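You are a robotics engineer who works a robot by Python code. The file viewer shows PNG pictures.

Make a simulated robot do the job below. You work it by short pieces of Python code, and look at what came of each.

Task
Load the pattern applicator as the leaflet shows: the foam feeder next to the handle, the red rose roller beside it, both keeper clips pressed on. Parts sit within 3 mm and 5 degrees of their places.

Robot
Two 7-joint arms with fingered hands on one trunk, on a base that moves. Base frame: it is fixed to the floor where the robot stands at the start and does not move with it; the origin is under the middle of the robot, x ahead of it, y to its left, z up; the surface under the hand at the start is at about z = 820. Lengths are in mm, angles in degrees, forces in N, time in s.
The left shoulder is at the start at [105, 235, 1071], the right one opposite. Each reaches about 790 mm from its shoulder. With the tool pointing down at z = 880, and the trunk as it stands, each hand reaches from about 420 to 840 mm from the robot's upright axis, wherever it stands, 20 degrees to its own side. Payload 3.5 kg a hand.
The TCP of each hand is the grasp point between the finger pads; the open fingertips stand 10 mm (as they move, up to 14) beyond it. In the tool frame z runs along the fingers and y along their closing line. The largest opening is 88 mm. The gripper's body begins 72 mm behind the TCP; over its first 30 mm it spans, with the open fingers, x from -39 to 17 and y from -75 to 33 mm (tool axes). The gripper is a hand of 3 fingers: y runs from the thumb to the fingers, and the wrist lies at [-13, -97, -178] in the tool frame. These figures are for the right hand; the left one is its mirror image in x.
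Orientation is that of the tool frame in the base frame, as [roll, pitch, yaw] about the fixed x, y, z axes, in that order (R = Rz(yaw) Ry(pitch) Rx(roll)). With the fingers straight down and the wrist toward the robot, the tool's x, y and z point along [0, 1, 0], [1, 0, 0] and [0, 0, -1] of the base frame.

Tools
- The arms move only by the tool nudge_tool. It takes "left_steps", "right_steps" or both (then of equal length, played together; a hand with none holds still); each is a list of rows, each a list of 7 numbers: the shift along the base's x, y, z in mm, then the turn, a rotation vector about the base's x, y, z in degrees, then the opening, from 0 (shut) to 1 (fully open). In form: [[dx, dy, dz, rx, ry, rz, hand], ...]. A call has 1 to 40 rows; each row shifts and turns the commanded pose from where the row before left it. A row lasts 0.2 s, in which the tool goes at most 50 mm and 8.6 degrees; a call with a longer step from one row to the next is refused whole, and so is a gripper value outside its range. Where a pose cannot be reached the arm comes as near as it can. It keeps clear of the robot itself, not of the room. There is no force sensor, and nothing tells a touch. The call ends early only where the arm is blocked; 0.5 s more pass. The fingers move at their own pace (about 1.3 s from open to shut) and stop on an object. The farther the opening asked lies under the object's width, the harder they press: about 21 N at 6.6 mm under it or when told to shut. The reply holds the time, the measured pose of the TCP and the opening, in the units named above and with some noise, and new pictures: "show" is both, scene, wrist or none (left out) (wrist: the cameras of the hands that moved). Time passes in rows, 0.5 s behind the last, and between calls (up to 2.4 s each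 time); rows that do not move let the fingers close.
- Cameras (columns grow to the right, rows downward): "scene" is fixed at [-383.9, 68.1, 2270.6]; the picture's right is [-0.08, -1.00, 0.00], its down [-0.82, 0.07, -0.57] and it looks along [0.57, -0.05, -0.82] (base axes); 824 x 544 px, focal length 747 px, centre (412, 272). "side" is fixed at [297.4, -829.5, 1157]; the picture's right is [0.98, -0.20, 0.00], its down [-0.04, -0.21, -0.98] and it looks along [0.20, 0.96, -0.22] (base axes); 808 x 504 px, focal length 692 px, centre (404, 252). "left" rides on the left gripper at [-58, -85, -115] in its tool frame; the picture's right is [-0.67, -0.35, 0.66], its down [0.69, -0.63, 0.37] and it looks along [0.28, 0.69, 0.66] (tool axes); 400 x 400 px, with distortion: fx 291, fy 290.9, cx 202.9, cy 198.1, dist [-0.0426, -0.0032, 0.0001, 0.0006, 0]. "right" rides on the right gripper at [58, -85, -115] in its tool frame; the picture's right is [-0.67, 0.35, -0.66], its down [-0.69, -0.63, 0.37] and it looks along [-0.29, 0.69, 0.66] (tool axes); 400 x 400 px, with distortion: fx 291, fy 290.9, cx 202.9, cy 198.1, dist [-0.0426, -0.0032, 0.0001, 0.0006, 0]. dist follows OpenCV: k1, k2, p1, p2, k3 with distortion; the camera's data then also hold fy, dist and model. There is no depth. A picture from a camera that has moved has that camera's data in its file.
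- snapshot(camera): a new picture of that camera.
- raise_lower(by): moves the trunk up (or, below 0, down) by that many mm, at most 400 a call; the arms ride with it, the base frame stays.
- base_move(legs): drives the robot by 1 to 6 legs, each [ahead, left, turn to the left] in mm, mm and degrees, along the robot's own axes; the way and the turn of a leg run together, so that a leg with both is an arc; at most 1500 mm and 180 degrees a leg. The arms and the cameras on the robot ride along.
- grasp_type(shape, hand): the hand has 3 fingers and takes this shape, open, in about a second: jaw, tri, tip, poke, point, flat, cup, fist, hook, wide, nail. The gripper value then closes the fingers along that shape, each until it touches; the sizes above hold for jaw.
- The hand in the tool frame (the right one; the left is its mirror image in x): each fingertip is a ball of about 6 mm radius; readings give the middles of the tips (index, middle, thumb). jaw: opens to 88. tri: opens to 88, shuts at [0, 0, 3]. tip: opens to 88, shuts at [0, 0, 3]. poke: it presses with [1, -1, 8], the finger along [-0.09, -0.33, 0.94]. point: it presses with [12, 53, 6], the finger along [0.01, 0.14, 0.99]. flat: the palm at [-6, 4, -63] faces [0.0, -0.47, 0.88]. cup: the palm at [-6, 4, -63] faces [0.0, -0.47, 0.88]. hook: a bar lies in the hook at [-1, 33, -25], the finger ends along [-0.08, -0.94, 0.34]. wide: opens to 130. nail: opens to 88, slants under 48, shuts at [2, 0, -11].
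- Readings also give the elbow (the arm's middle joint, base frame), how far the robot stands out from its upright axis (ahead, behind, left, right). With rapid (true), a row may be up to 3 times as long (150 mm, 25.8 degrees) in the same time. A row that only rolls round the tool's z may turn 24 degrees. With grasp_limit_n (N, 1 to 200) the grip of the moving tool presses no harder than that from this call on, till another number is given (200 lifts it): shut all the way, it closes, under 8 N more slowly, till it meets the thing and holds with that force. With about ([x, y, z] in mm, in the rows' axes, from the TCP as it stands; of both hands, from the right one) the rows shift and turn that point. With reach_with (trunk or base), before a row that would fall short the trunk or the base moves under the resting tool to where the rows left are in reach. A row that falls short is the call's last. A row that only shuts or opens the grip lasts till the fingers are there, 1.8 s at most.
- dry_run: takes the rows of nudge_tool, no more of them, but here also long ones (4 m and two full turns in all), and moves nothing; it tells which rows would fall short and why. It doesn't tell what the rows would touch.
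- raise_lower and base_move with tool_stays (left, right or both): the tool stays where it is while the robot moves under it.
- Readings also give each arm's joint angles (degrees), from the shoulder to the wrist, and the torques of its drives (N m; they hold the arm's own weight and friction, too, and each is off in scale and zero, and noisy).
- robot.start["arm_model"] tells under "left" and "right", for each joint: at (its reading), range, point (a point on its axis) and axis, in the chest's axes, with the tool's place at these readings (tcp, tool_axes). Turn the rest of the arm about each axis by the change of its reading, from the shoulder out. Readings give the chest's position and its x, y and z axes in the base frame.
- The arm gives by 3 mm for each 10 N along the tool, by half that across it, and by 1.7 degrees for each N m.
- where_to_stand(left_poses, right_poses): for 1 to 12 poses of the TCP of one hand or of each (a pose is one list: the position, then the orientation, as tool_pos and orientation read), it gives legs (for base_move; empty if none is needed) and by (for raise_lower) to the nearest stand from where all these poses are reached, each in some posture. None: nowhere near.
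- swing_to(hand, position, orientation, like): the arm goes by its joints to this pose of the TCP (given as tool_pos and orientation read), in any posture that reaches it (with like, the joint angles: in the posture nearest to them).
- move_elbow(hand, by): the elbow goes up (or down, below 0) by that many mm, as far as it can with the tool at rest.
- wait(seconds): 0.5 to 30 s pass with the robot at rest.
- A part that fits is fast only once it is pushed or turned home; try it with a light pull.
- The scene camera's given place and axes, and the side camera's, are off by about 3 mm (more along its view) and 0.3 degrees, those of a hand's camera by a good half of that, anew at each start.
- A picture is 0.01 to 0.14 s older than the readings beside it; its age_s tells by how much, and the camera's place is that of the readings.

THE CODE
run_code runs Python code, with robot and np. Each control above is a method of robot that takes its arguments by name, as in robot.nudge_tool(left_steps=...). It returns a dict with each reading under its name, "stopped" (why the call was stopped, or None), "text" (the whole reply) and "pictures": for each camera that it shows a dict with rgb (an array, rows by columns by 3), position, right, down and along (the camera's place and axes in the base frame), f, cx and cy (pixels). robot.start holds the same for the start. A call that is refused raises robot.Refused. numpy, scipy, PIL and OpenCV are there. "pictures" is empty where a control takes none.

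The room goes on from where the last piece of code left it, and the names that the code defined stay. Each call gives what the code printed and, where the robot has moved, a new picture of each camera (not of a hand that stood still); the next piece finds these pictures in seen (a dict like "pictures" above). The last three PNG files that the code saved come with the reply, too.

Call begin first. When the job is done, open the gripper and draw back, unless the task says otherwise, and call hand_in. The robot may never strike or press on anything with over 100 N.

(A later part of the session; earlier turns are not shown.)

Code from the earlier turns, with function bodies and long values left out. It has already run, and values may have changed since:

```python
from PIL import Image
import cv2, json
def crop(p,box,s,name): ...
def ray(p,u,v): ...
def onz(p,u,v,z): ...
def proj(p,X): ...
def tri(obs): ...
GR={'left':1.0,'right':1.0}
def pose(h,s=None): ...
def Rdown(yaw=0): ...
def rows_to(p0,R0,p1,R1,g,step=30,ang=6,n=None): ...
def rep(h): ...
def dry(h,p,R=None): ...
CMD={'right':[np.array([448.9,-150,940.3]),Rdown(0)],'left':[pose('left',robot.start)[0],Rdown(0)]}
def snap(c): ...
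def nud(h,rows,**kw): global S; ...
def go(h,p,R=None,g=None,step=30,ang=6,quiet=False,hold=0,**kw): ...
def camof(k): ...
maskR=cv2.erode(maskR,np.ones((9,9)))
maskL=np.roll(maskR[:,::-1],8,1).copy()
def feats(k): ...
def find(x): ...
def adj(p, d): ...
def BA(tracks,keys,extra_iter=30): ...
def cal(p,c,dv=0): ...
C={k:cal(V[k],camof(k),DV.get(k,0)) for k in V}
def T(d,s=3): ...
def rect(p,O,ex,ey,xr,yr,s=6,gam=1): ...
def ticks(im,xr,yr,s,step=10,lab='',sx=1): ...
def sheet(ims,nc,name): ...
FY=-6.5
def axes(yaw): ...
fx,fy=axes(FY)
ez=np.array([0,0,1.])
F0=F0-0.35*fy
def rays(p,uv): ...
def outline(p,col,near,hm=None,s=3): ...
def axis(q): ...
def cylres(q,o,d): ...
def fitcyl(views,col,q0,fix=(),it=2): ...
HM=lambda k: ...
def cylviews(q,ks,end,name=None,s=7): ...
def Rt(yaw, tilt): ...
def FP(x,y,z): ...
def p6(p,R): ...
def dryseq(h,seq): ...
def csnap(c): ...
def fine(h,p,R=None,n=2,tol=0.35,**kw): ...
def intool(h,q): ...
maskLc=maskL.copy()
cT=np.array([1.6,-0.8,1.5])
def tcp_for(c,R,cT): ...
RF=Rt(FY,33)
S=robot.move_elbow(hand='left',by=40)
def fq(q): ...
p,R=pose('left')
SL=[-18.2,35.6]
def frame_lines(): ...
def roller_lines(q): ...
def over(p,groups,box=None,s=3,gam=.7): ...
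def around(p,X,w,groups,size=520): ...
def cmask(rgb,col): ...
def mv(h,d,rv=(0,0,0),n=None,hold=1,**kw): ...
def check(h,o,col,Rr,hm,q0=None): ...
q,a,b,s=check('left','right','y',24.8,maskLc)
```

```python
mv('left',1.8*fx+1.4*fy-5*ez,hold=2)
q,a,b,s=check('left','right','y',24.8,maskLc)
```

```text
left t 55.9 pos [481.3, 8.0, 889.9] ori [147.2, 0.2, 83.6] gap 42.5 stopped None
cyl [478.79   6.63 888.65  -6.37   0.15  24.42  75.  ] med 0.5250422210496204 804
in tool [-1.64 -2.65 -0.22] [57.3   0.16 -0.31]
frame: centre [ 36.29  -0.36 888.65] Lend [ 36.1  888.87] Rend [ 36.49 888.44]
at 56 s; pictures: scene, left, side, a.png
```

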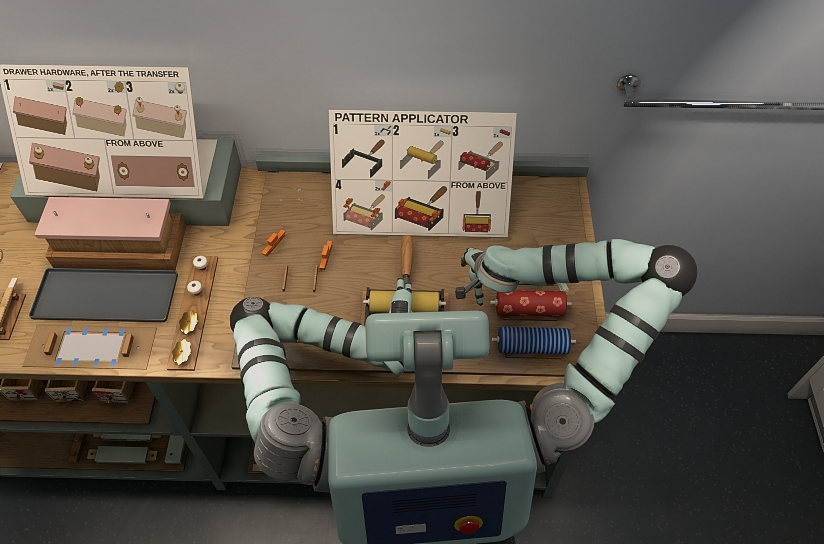

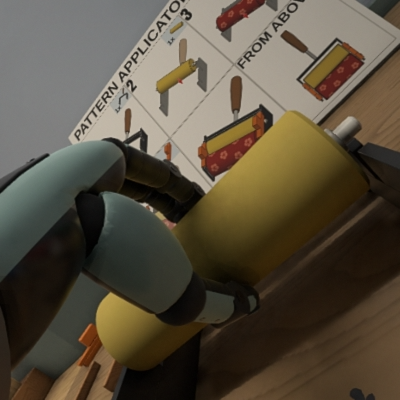

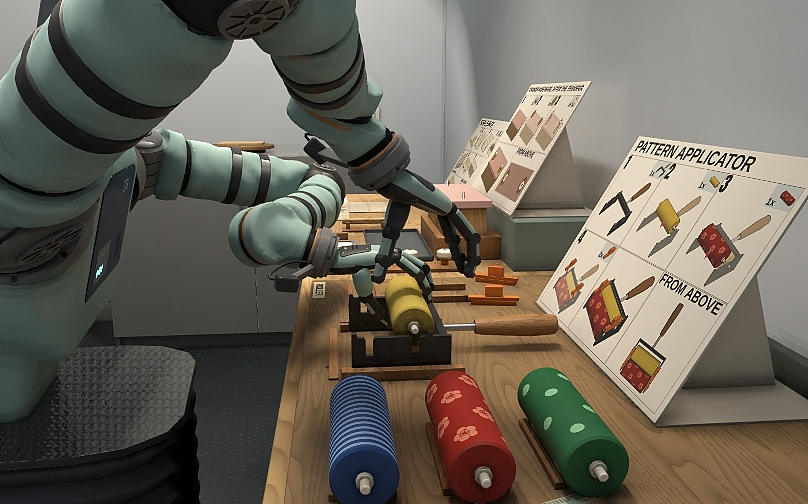

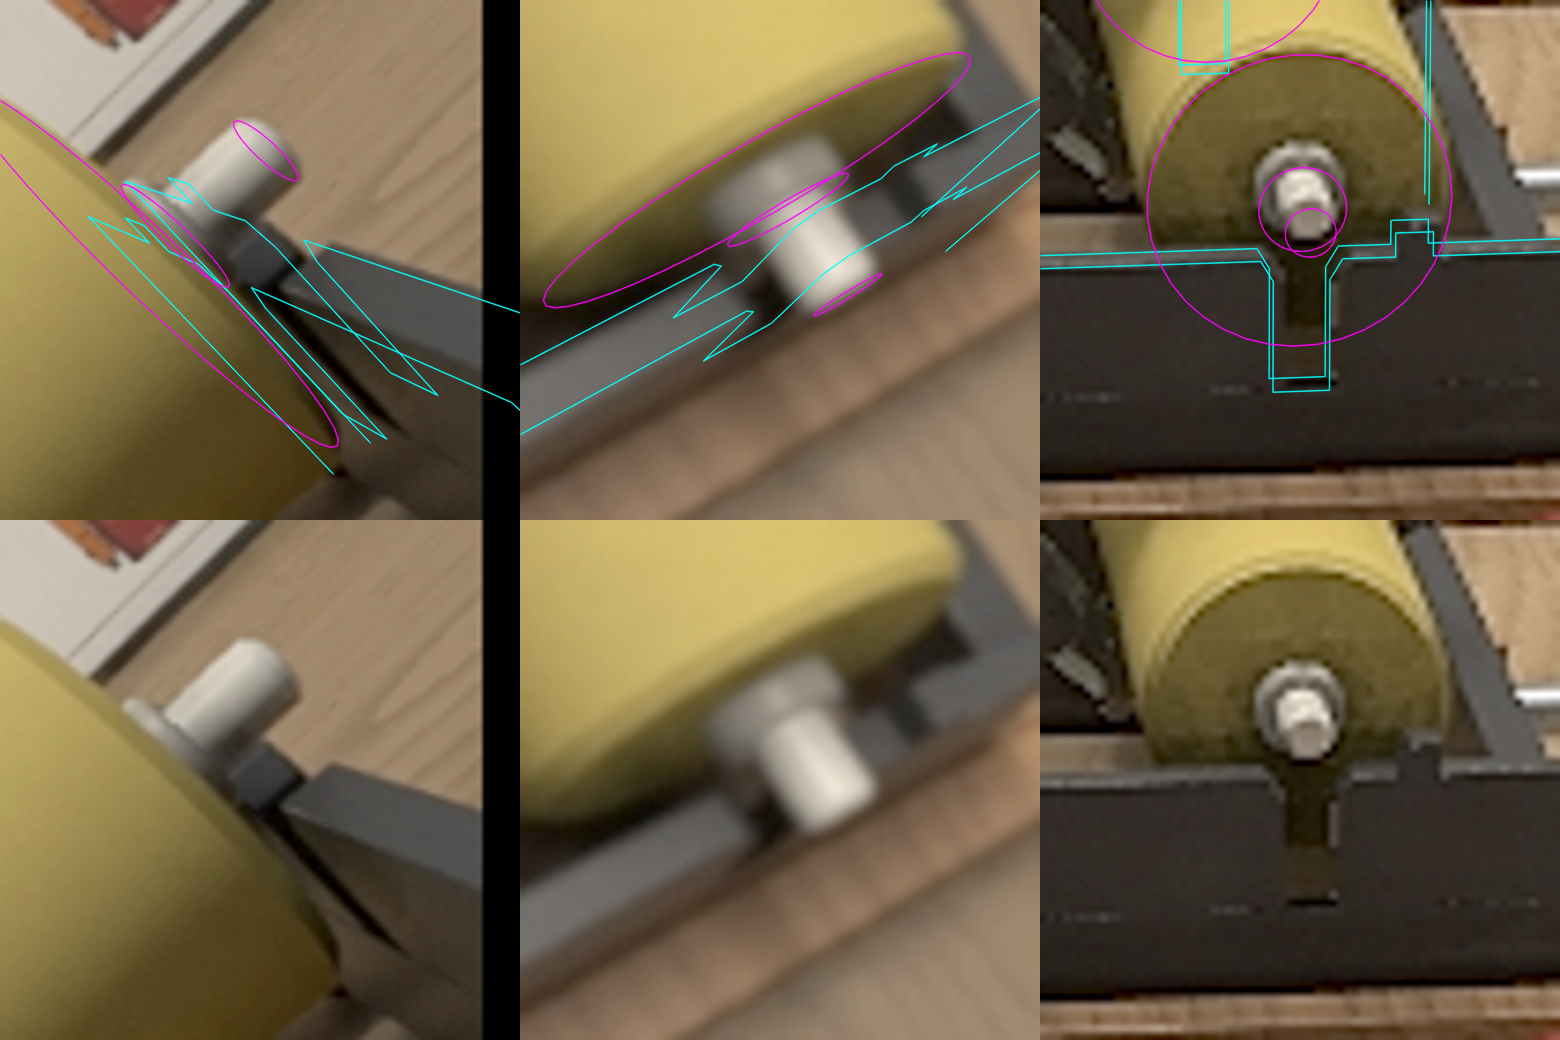

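```python
mv('left',0.2*fy-9*ez,n=5,hold=3)
q,a,b,s=check('left','right','y',24.8,maskLc)
print(S['left_joint torques'],S['left_elbow'])
```

```text
left t 57.6 pos [481.2, 7.2, 881.6] ori [147.2, 0.2, 83.6] gap 42.4 stopped None
cyl [478.94   7.56 882.25  -6.5   -0.09  23.5   75.  ] med 0.7303923544760029 853
in tool [ 0.11 -1.57 -1.79] [57.3   0.14 -0.03]
frame: centre [ 36.33   0.58 882.25] Lend [ 36.34 882.12] Rend [ 36.33 882.39]
[10.07, 2.02, 4.87, 1.8, -0.6, -0.24, 0.24] [388.8, 313.7, 1000.8]
at 58 s; pictures: scene, left, side, a.png
```

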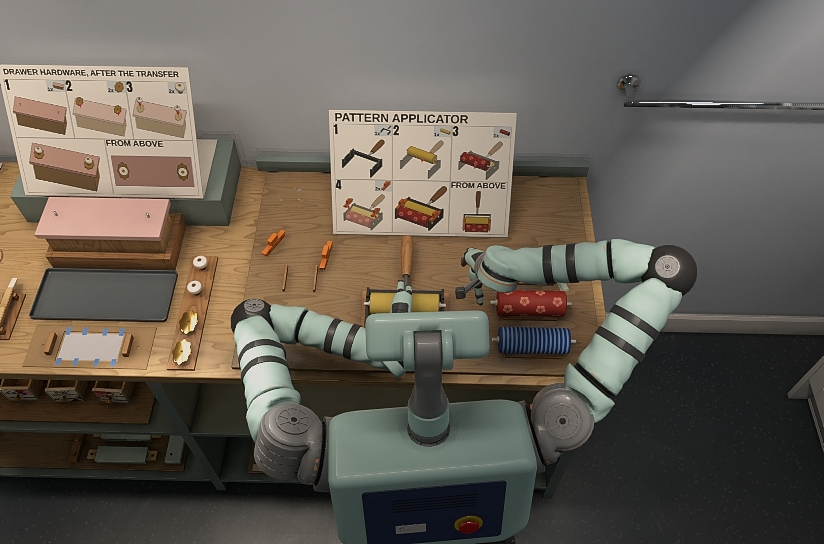

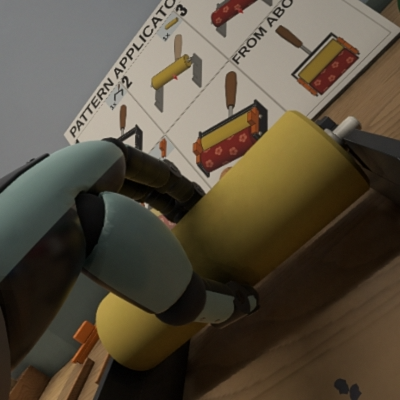

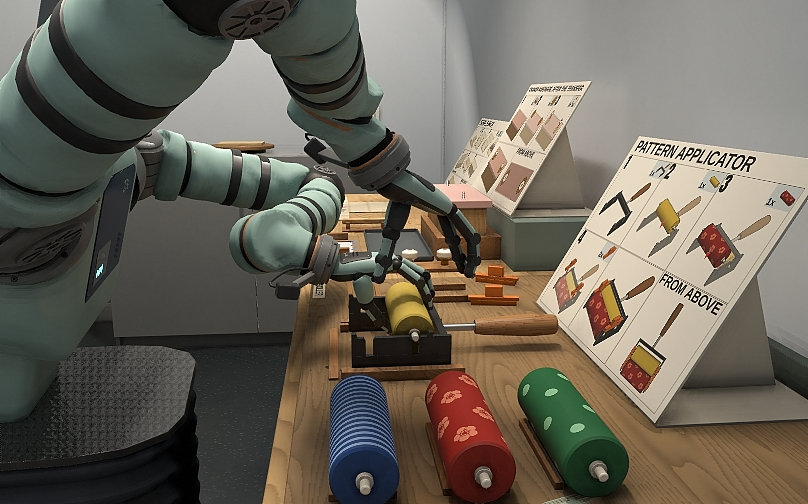

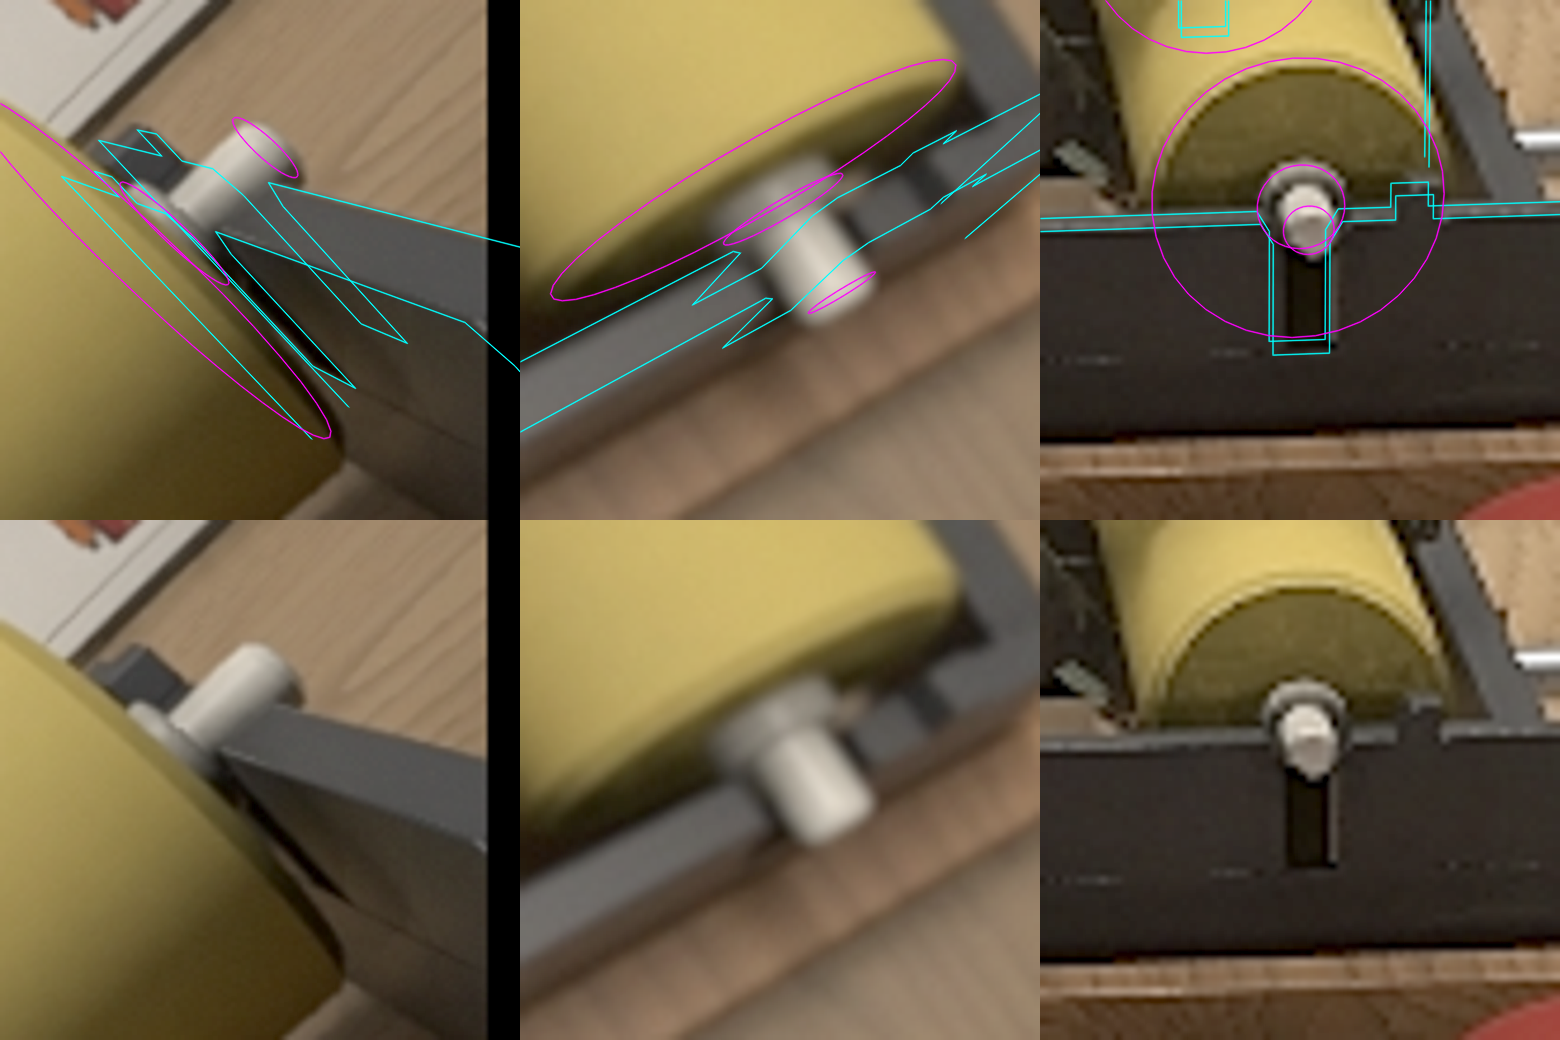

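```python
mv('left',-8*ez,n=4,hold=2);print(S['left_joint torques'])
a1=csnap('left')
mv('left',-7*ez,n=4,hold=2);print(S['left_joint torques'])
q,a,b,s=check('left','right','y',24.8,maskLc)
crop(s,(260,230,480,390),6,'b.png')
```

```text
left t 58.9 pos [479.6, 6.8, 872.9] ori [147.2, 0.2, 83.6] gap 42.3 stopped None
[10.12, 2.12, 4.83, 1.92, -0.62, -0.21, 0.23]
left t 60.3 pos [480.8, 6.9, 867.0] ori [147.2, 0.2, 83.6] gap 42.3 stopped None
[9.71, 2.01, 4.78, 1.73, -0.64, -0.28, 0.25]
cyl [480.51   7.52 868.15  -4.63   0.66  22.88  75.  ] med 1.0283410190005249 877
in tool [ 0.58  0.32 -1.17] [57.27 -1.03 -1.68]
frame: centre [ 37.9    0.72 868.15] Lend [ 35.19 869.11] Rend [ 40.61 867.2 ]
at 60 s; pictures: scene, left, side, a.png, b.png
```

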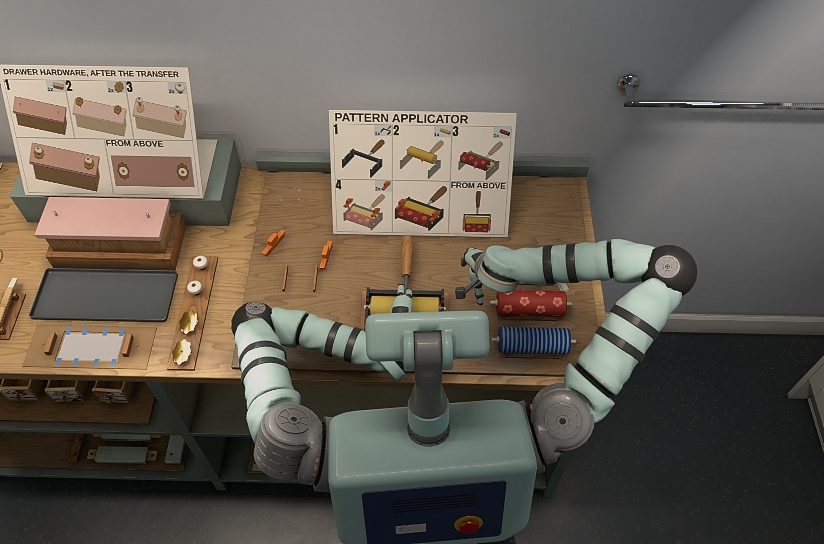

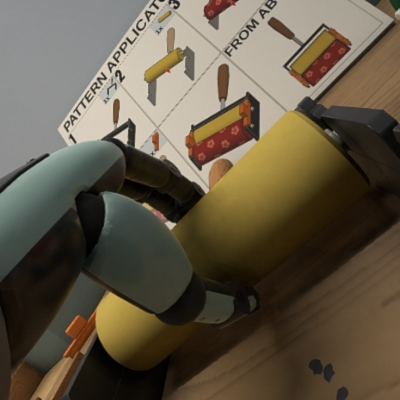

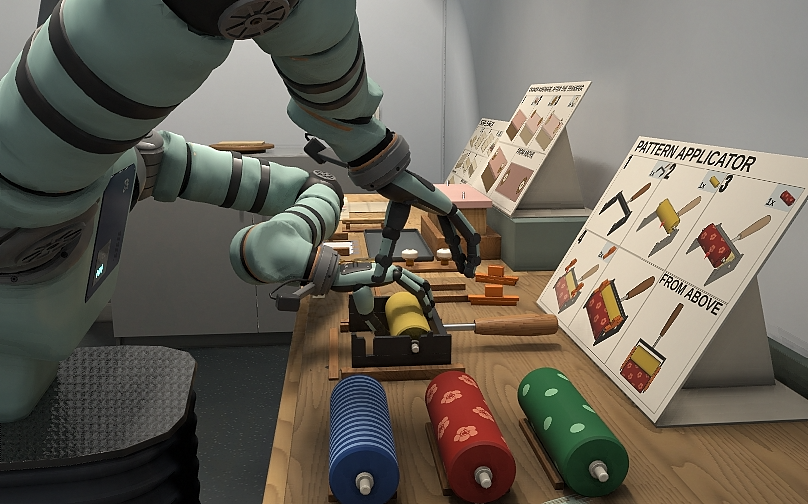

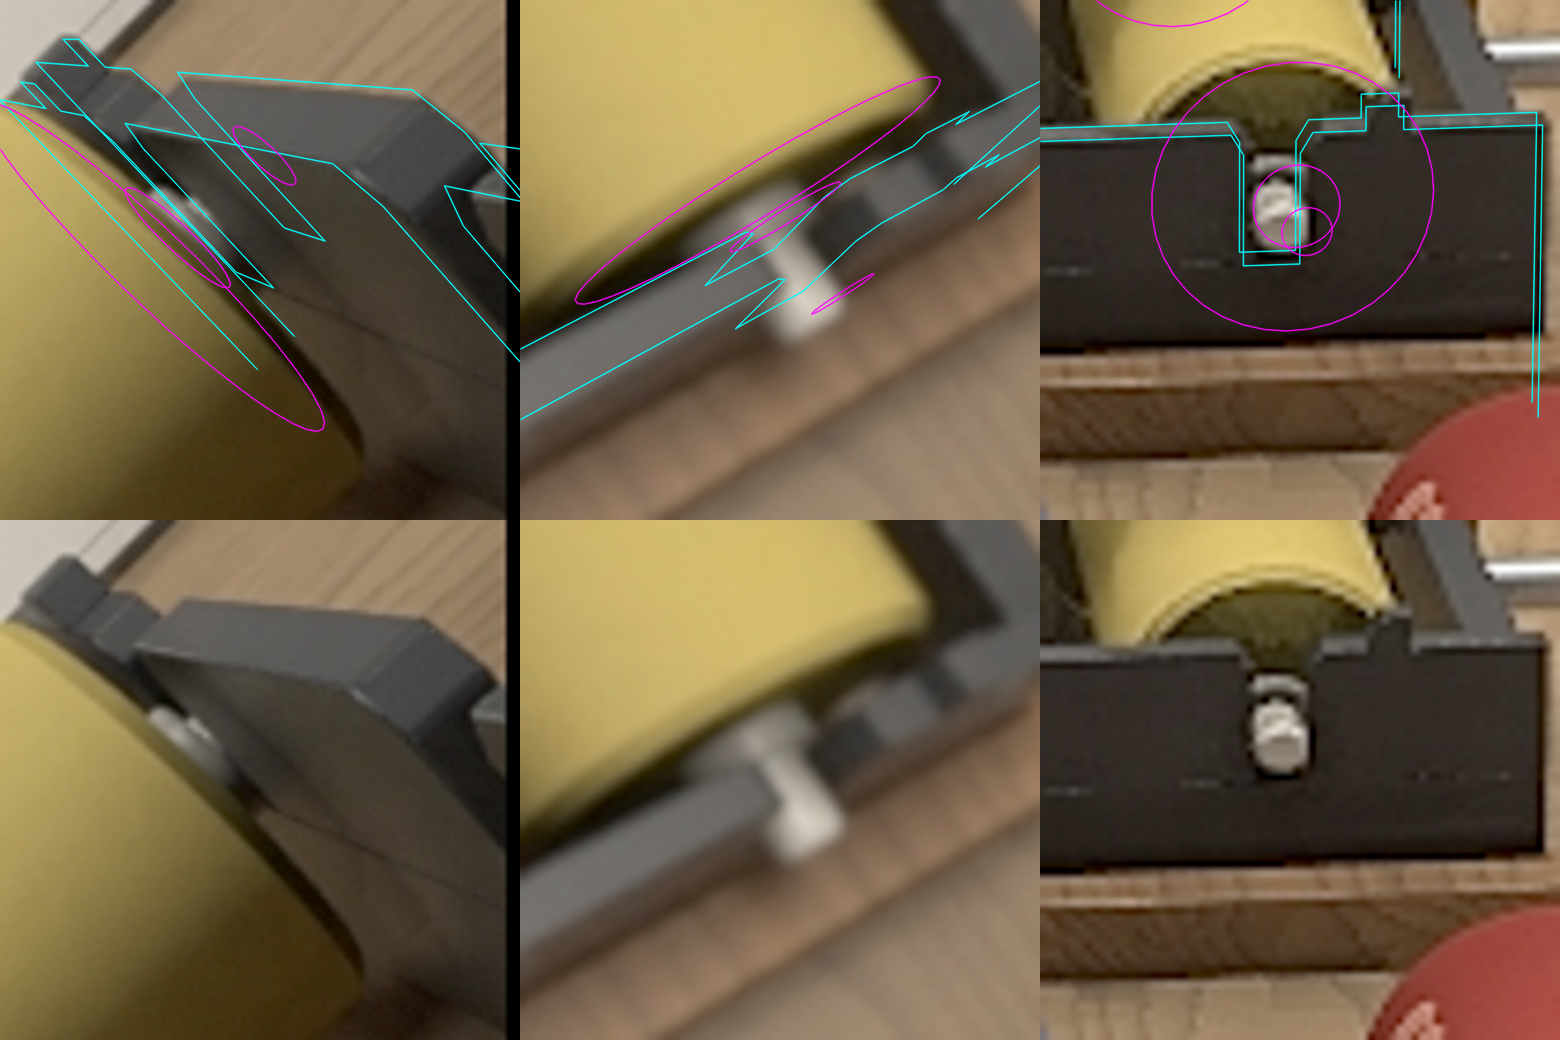

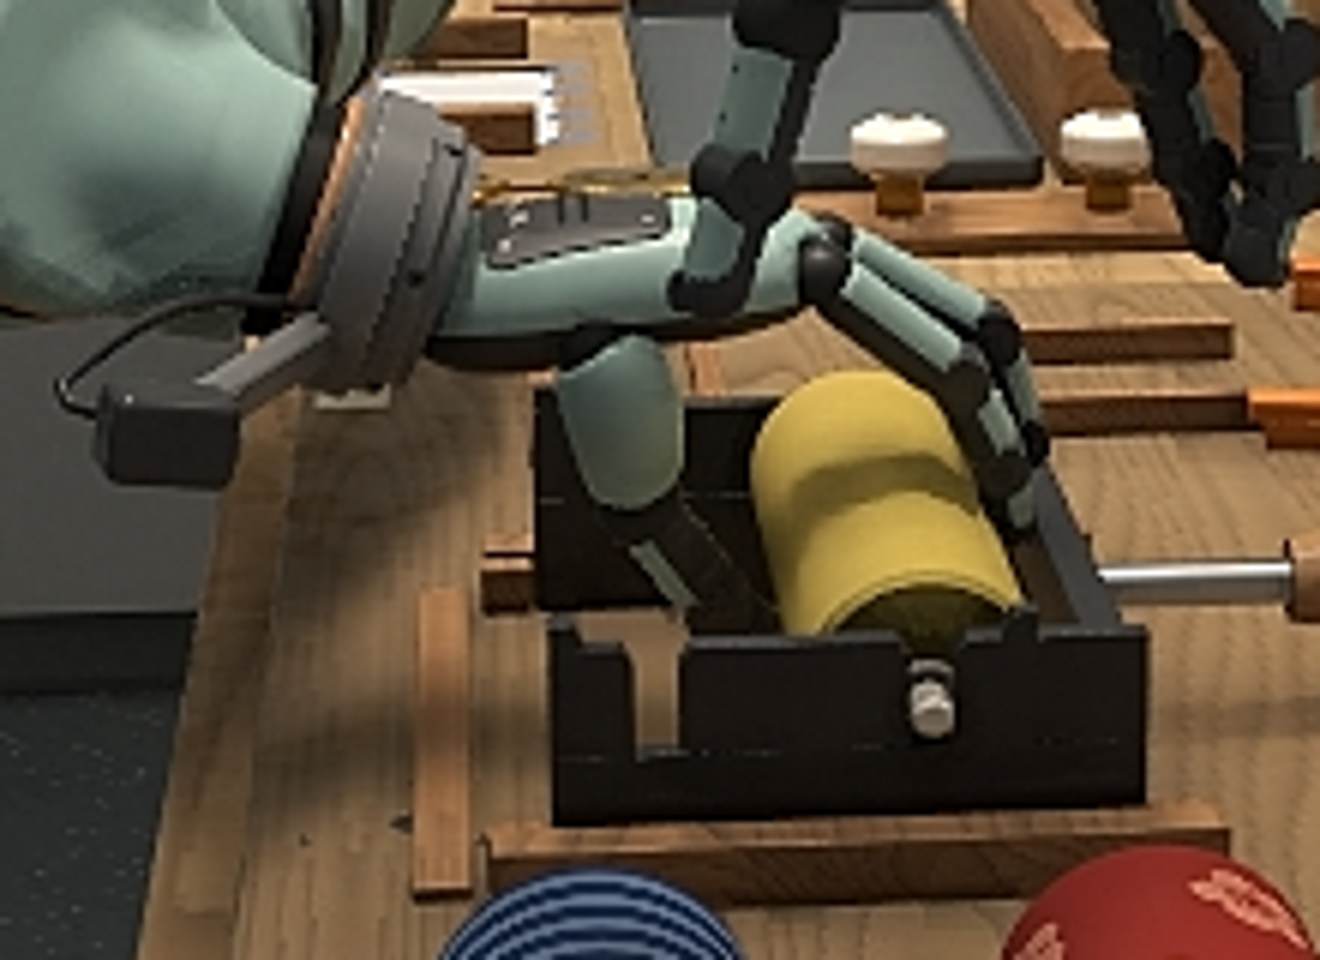

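```python
mv('left',-2*ez,n=2,hold=1)
nud('left',[[0,0,0,0,0,0,0.55],[0,0,0,0,0,0,0.55]]);rep('left')
nud('left',[[0,0,0,0,0,0,0.66],[0,0,0,0,0,0,0.66]]);rep('left');print(S['left_fingertips'])
zt=CMD['left'][1].apply([0,0,1])
mv('left',-40*zt,n=8,hold=0)
mv('left',[0,0,60],n=4,hold=1)
s=csnap('side');crop(s,(260,230,480,390),6,'b.png')
```

```text
left t 61.0 pos [479.9, 7.2, 864.2] ori [147.1, 0.3, 83.7] gap 42.3 stopped None
left t 62.3 pos [481.0, 6.7, 864.2] ori [147.1, 0.2, 83.6] gap 49.0 stopped None
left t 63.3 pos [481.0, 6.7, 864.3] ori [147.1, 0.2, 83.6] gap 56.8 stopped None
[[-4.9, 34.6, 3.1], [8.6, 35.4, 3.2], [0.5, -34.6, 2.3]]
left t 65.2 pos [459.2, 8.8, 896.7] ori [147.1, 0.3, 83.6] gap 56.8 stopped None
left t 67.1 pos [459.1, 8.8, 957.4] ori [147.1, 0.3, 83.6] gap 56.8 stopped None
at 67 s; pictures: scene, left, side, b.png
```

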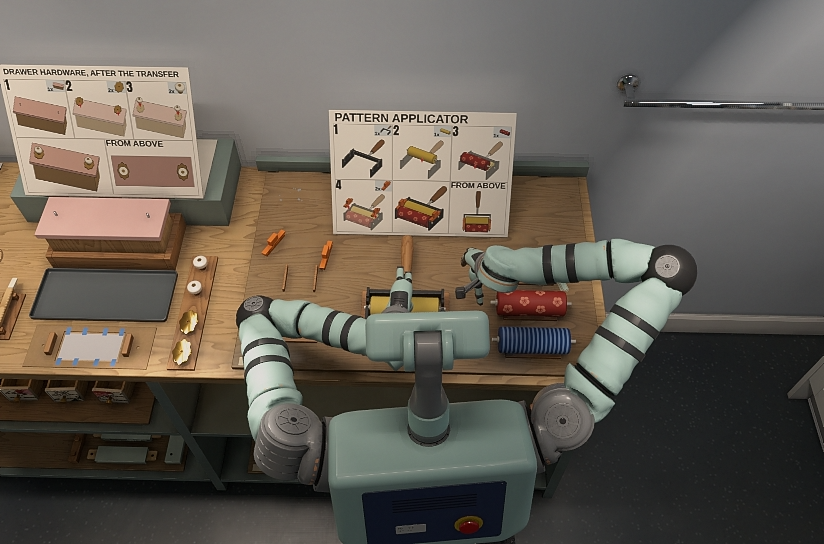

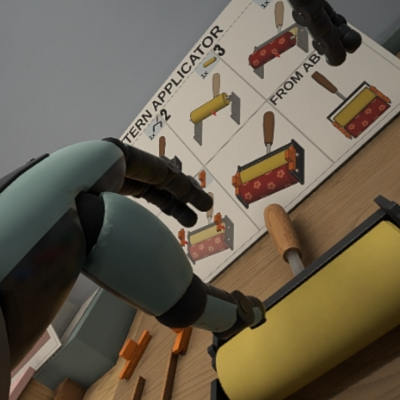

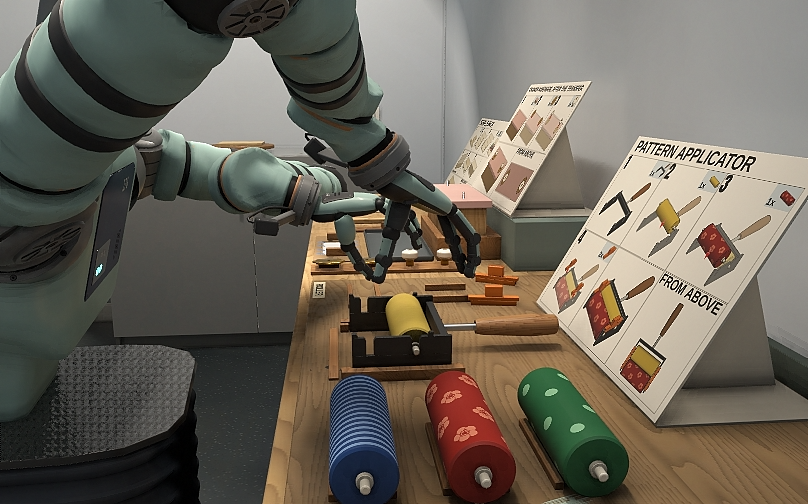

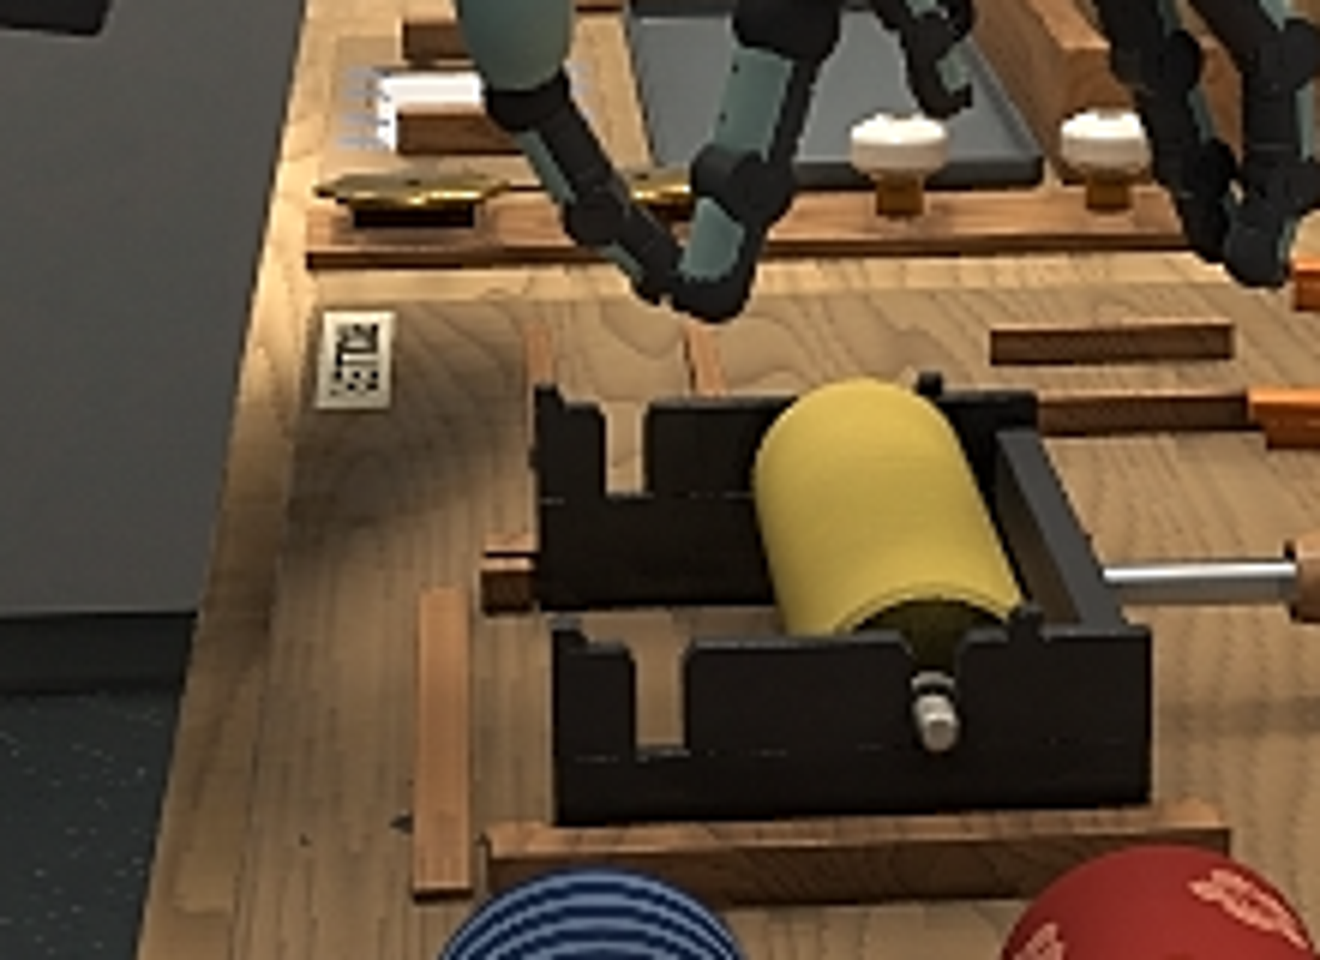

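```python
go('left',[470,155,975],Rdown(-16.5),g=1.0,step=25,ang=5,hold=2);print(S['left_elbow'])
C['l11']=csnap('left')
go('right',[471,-274,935],Rdown(-6.3),g=0.8,step=25,hold=2);print(S['right_elbow'],S['right_joint angles'],S['right_fingertips'])
C['r12']=csnap('right')
QR=fitcyl([(C[k],HM(k)) for k in ['r1','r2','r3','r4','r6','r9','r10','l4','l5','l6','r12']],'r',[470.9,-273.9,861,-6.3,0,28,74.5],fix=(4,5))
QFs=np.array([*FP(35.6,0,864.5),FY,0,25,75])
Image.fromarray(over(C['l11'],[(frame_lines(),(0,255,255)),(roller_lines(QFs),(255,0,255))])).save('a.png')
Image.fromarray(over(C['r12'],[(roller_lines(QR),(0,255,255))])).save('b.png')
RR=Rt(FY,33)
print(dryseq('right',[([471,-274,861],Rdown(-6.5)),([471,-274,950],Rdown(-6.5)),(FP(-18,0,950),RR),(FP(-18,0,865),RR)]))
print(dryseq('right',[([471,-274,861],Rdown(-6.5)),([471,-274,950],Rdown(-6.5)),(FP(-18,0,930),Rdown(FY)),(FP(-18,0,930),RR),(FP(-18,0,865),RR)]))
```

```text
left t 69.6 pos [468.5, 153.6, 978.6] ori [-179.9, 0.1, 73.7] gap 87.9 stopped None
[312.4, 454.8, 1056.9]
right t 71.3 pos [471.2, -273.9, 933.3] ori [-179.5, 0.1, 83.4] gap 71.3 stopped None
[200.5, -498.4, 1193.2] [129.2, 96.3, -114.0, 136.5, -135.6, 72.9, -119.8] [[5.0, 40.2, 2.2], [-8.8, 41.3, 2.6], [-0.2, -42.2, 2.9]]
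cyl [ 470.44 -272.53  862.46   -6.67    0.     28.     73.36] med 0.3871575531546293 1770
right hand would fall short: row 3, 4, 5 (row 3: joint 3, 4 at its end (1 is at the shoulder); short by 49.0 mm and 6.0 degrees; another posture of the arm reaches the last pose; with reach_with the robot looks for a place from which the rows are in reach)
right fingertips at the last pose, as now bent (base frame): [[461.0, 14.0, 885.0], [460.0, 0.0, 884.0], [392.0, 18.0, 839.0]]
right hand would fall short: row 7 (row 7: the arm would meet the robot's body; short by 50.0 mm and 0.0 degrees; another posture of the arm reaches the last pose; with reach_with the robot looks for a place from which the rows are in reach)
right fingertips at the last pose, as now bent (base frame): [[461.0, 14.0, 885.0], [460.0, 0.0, 884.0], [392.0, 18.0, 839.0]]
at 71 s; pictures: scene, right, left, side, a.png, b.png
```

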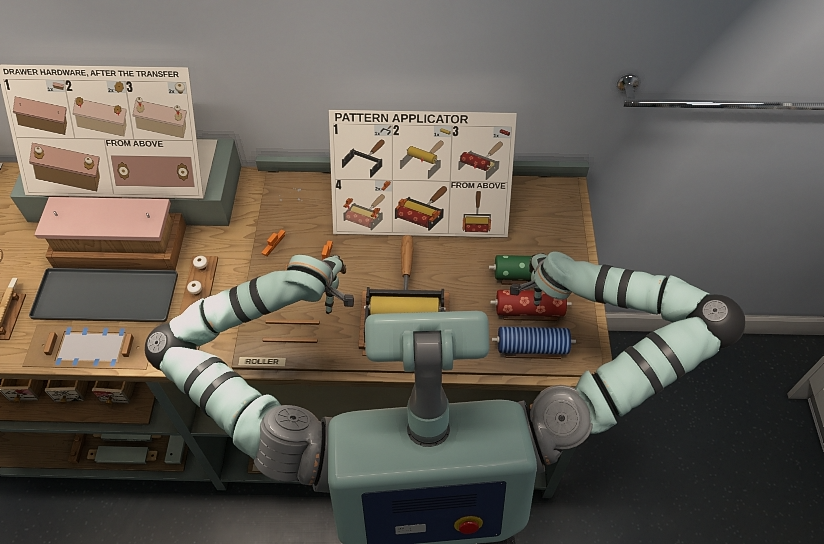

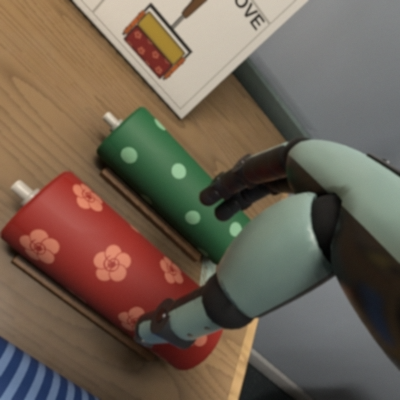

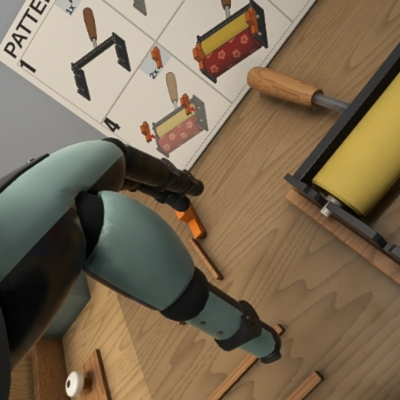

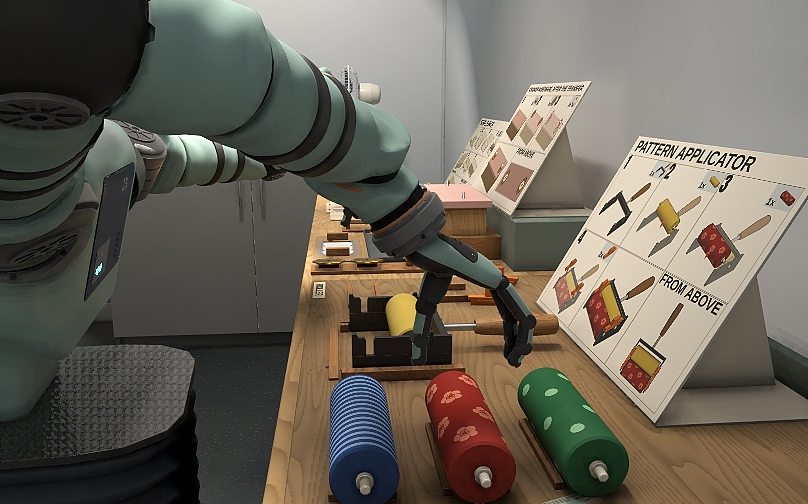

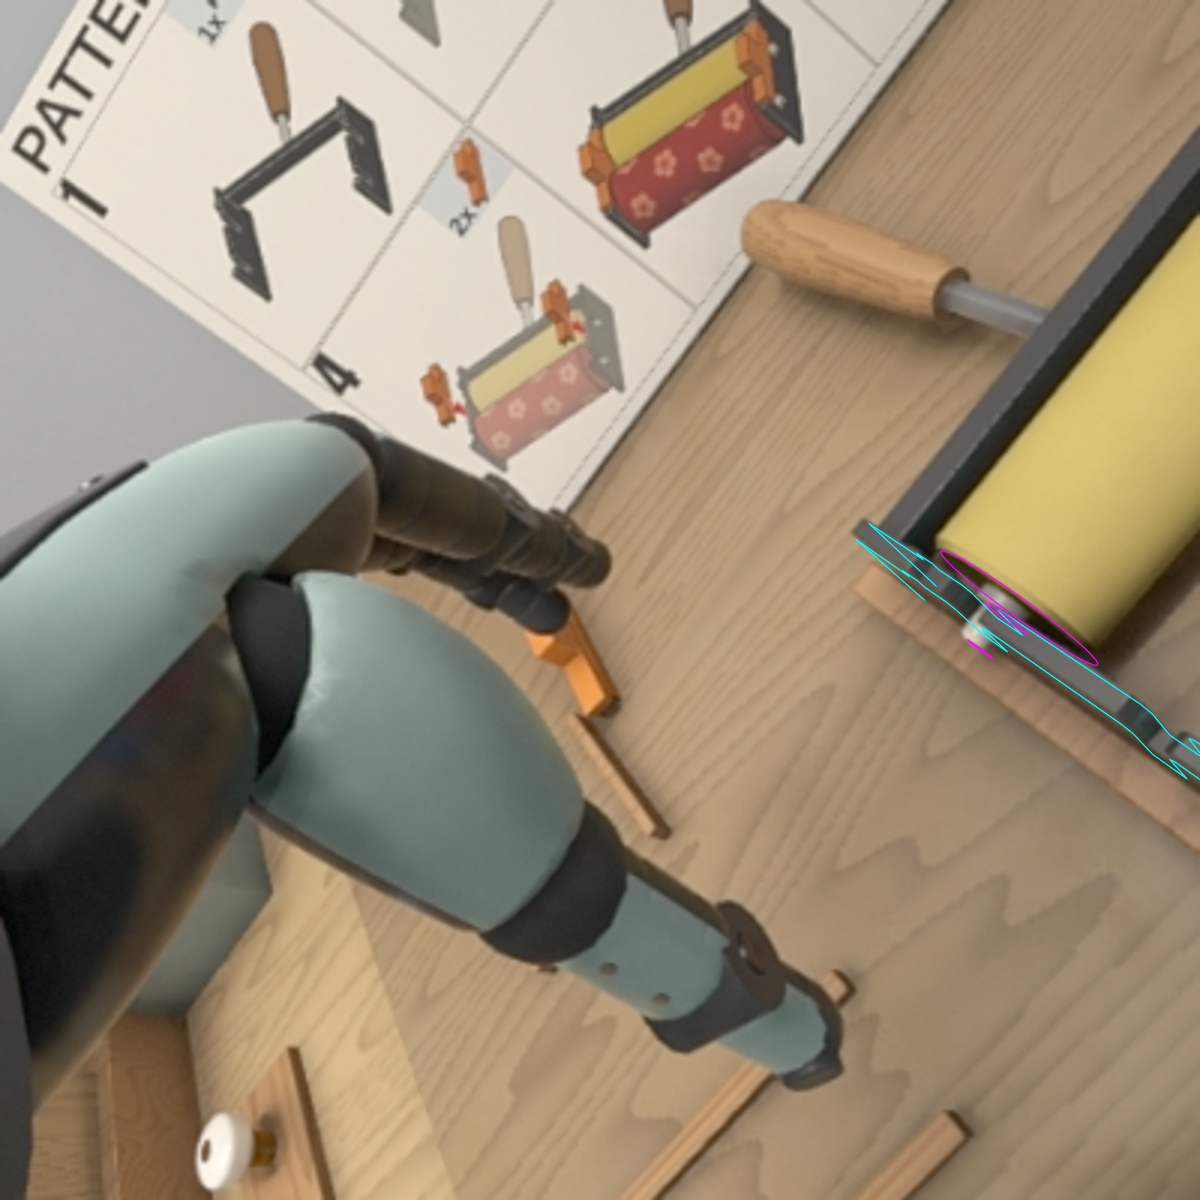

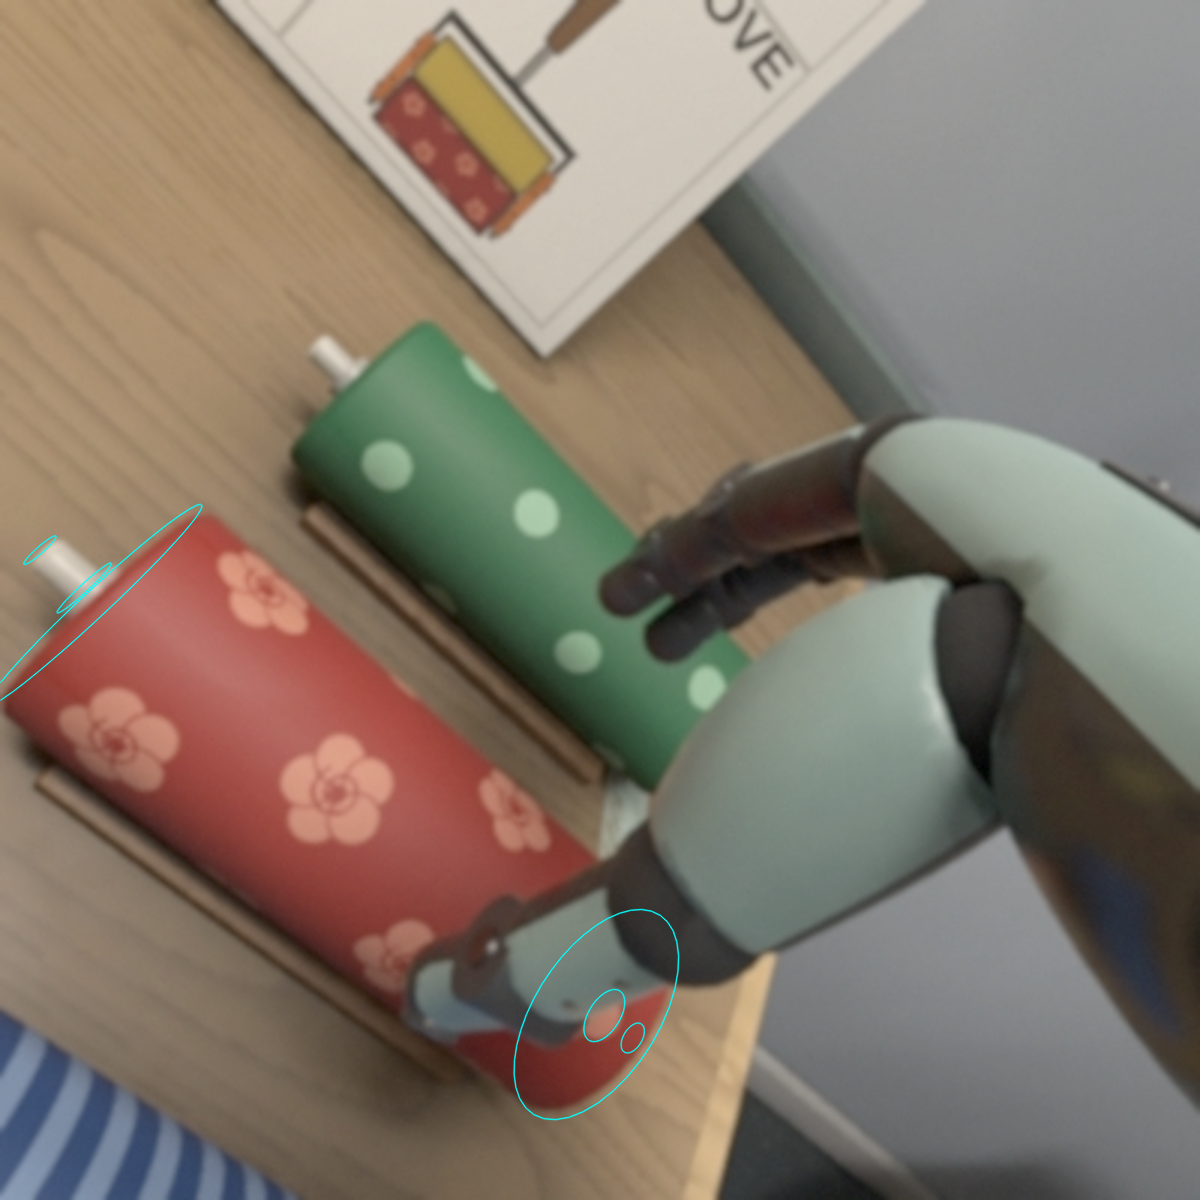

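```python
go('right',[471,-274,960],hold=0)
S=robot.base_move(legs=[[-80,0,0]]);print(S['text'])
CMD['right']=list(pose('right'));CMD['left']=list(pose('left'))
print(dryseq('right',[([471,-274,950],Rdown(-6.5)),([471,-274,861],Rdown(-6.5)),([471,-274,950],Rdown(-6.5)),(FP(-18,0,950),RR),(FP(-18,0,865),RR)]))
```

```text
right t 72.1 pos [472.1, -275.0, 960.5] ori [-179.7, 0.1, 83.5] gap 71.3 stopped None
t: 73.7
left_tool_pos: [389.6, 152.8, 975.7]
left_orientation: [-179.9, 0.1, 73.7]
left_finger_gap: 87.9
left_shape: jaw
left_fingertips: [[-5.3, 48.1, 1.7], [9.2, 49.6, 3.2], [0.1, -50.5, 1.5]]
left_joint angles: [75.8, 66.9, -34.8, 132.4, 105.6, -112.5, 96.4]
left_joint torques: [8.83, 3.23, 4.53, -1.18, -0.19, 0.05, 0.21]
left_elbow: [234.4, 451.2, 1056.8]
right_tool_pos: [392.5, -274.4, 959.6]
right_orientation: [-179.8, 0.1, 83.5]
right_finger_gap: 71.3
right_shape: jaw
right_fingertips: [[5.0, 40.2, 2.2], [-8.8, 41.3, 2.6], [-0.2, -42.2, 2.9]]
right_joint angles: [132.2, 97.5, -111.8, 135.4, -131.3, 75.7, -124.7]
right_joint torques: [6.76, -2.83, 4.79, -1.6, -0.34, 0.0, 0.13]
right_elbow: [118.0, -499.6, 1196.9]
trunk travel left (down, up): [-151.0, 304.0]
robot x, y, heading: [-81.4, -0.9, 0.2]
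stands out: [535.0, 240.0, 525.0, 571.0]
chest position: [-33.9, -0.0, 1068.2]
chest axes: [[0.9697, 0.0001, -0.2443], [0.0, 1.0, 0.0003], [0.2443, -0.0003, 0.9697]]
right hand would fall short: row 6 (row 6: the arm would meet the robot's body; short by 7.0 mm and 0.0 degrees; another posture of the arm reaches the last pose; with reach_with the robot looks for a place from which the rows are in reach)
right fingertips at the last pose, as now bent (base frame): [[460.0, 15.0, 885.0], [459.0, 1.0, 885.0], [390.0, 18.0, 840.0]]
at 74 s; pictures: scene, right, left, side
```

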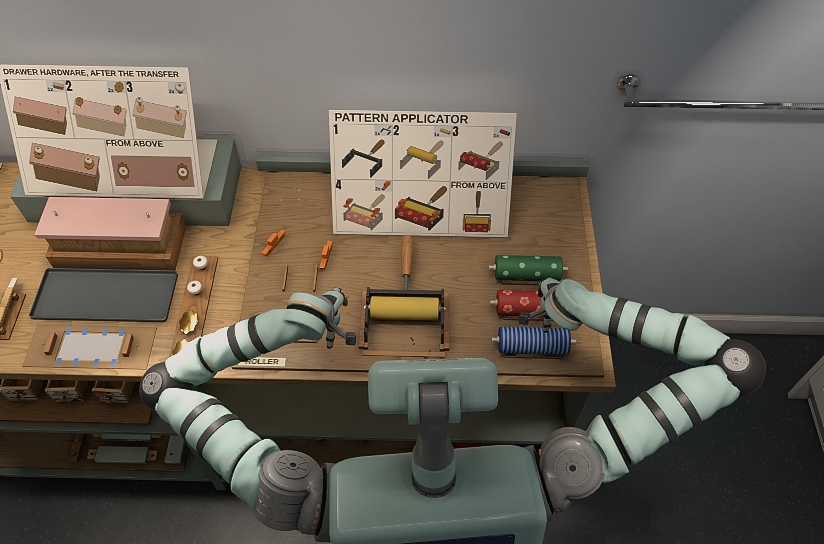

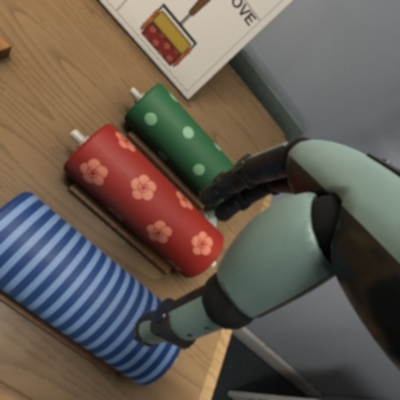

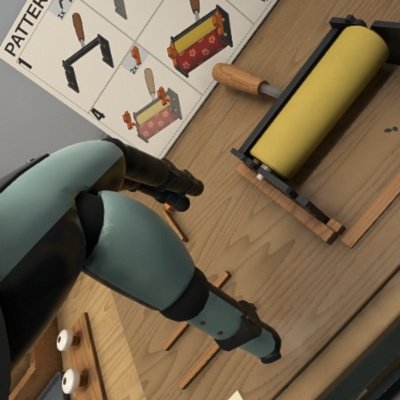

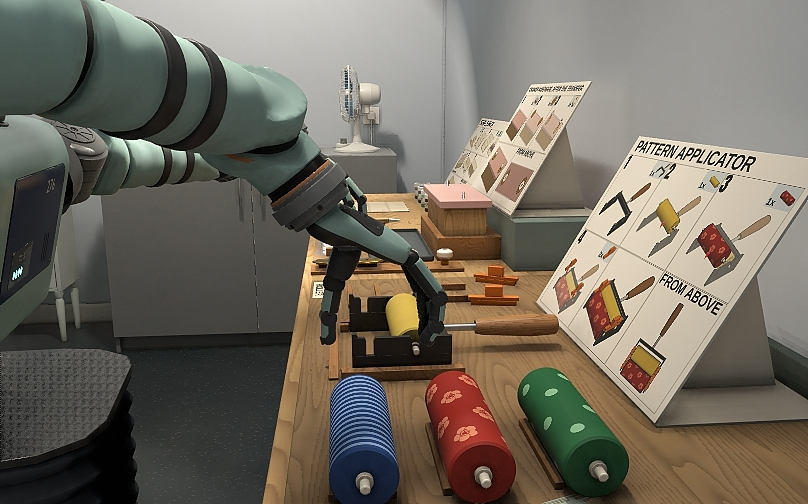

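```python
S=robot.base_move(legs=[[-30,0,0]]);print(S['robot x, y, heading'])
CMD['right']=list(pose('right'));CMD['left']=list(pose('left'))
go('right',[471,-274,950],Rdown(-6.5),hold=1)
S=robot.move_elbow(hand='right',by=-70);print(S['right_elbow'],S['right_joint angles']);rep('right')
print(dryseq('right',[([471,-274,861],Rdown(-6.5)),([471,-274,950],Rdown(-6.5)),(FP(-18,0,950),RR),(FP(-18,0,860),RR)]))
C['r13']=csnap('right');C['l12']=csnap('left')
q=fitcyl([(C['r13'],maskR)],'r',[470.9,-273.9,861.5,-6.3,0,28,74.5],fix=(2,4,5,6))
Image.fromarray(over(C['l12'],[(frame_lines(),(0,255,255)),(roller_lines(QFs),(255,0,255))])).save('a.png')
Image.fromarray(over(C['r13'],[(roller_lines(q),(0,255,255))])).save('b.png')
```

```text
[-110.5, -1.4, -0.1]
right t 76.6 pos [471.2, -273.7, 951.2] ori [-179.9, 0.1, 83.6] gap 71.3 stopped None
[165.5, -478.0, 1132.6] [95.0, 82.2, -71.5, 111.1, -135.0, 82.5, -140.3]
right t 77.9 pos [470.6, -272.6, 950.2] ori [-180.0, 0.1, 83.6] gap 71.3 stopped None
every row is in reach
right fingertips at the last pose, as now bent (base frame): [[461.0, 15.0, 881.0], [460.0, 1.0, 881.0], [392.0, 17.0, 836.0]]
cyl [ 471.05 -273.29  861.5    -6.19    0.     28.     74.5 ] med 0.4774439431231805 253
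at 78 s; pictures: scene, right, left, side, a.png, b.png
```

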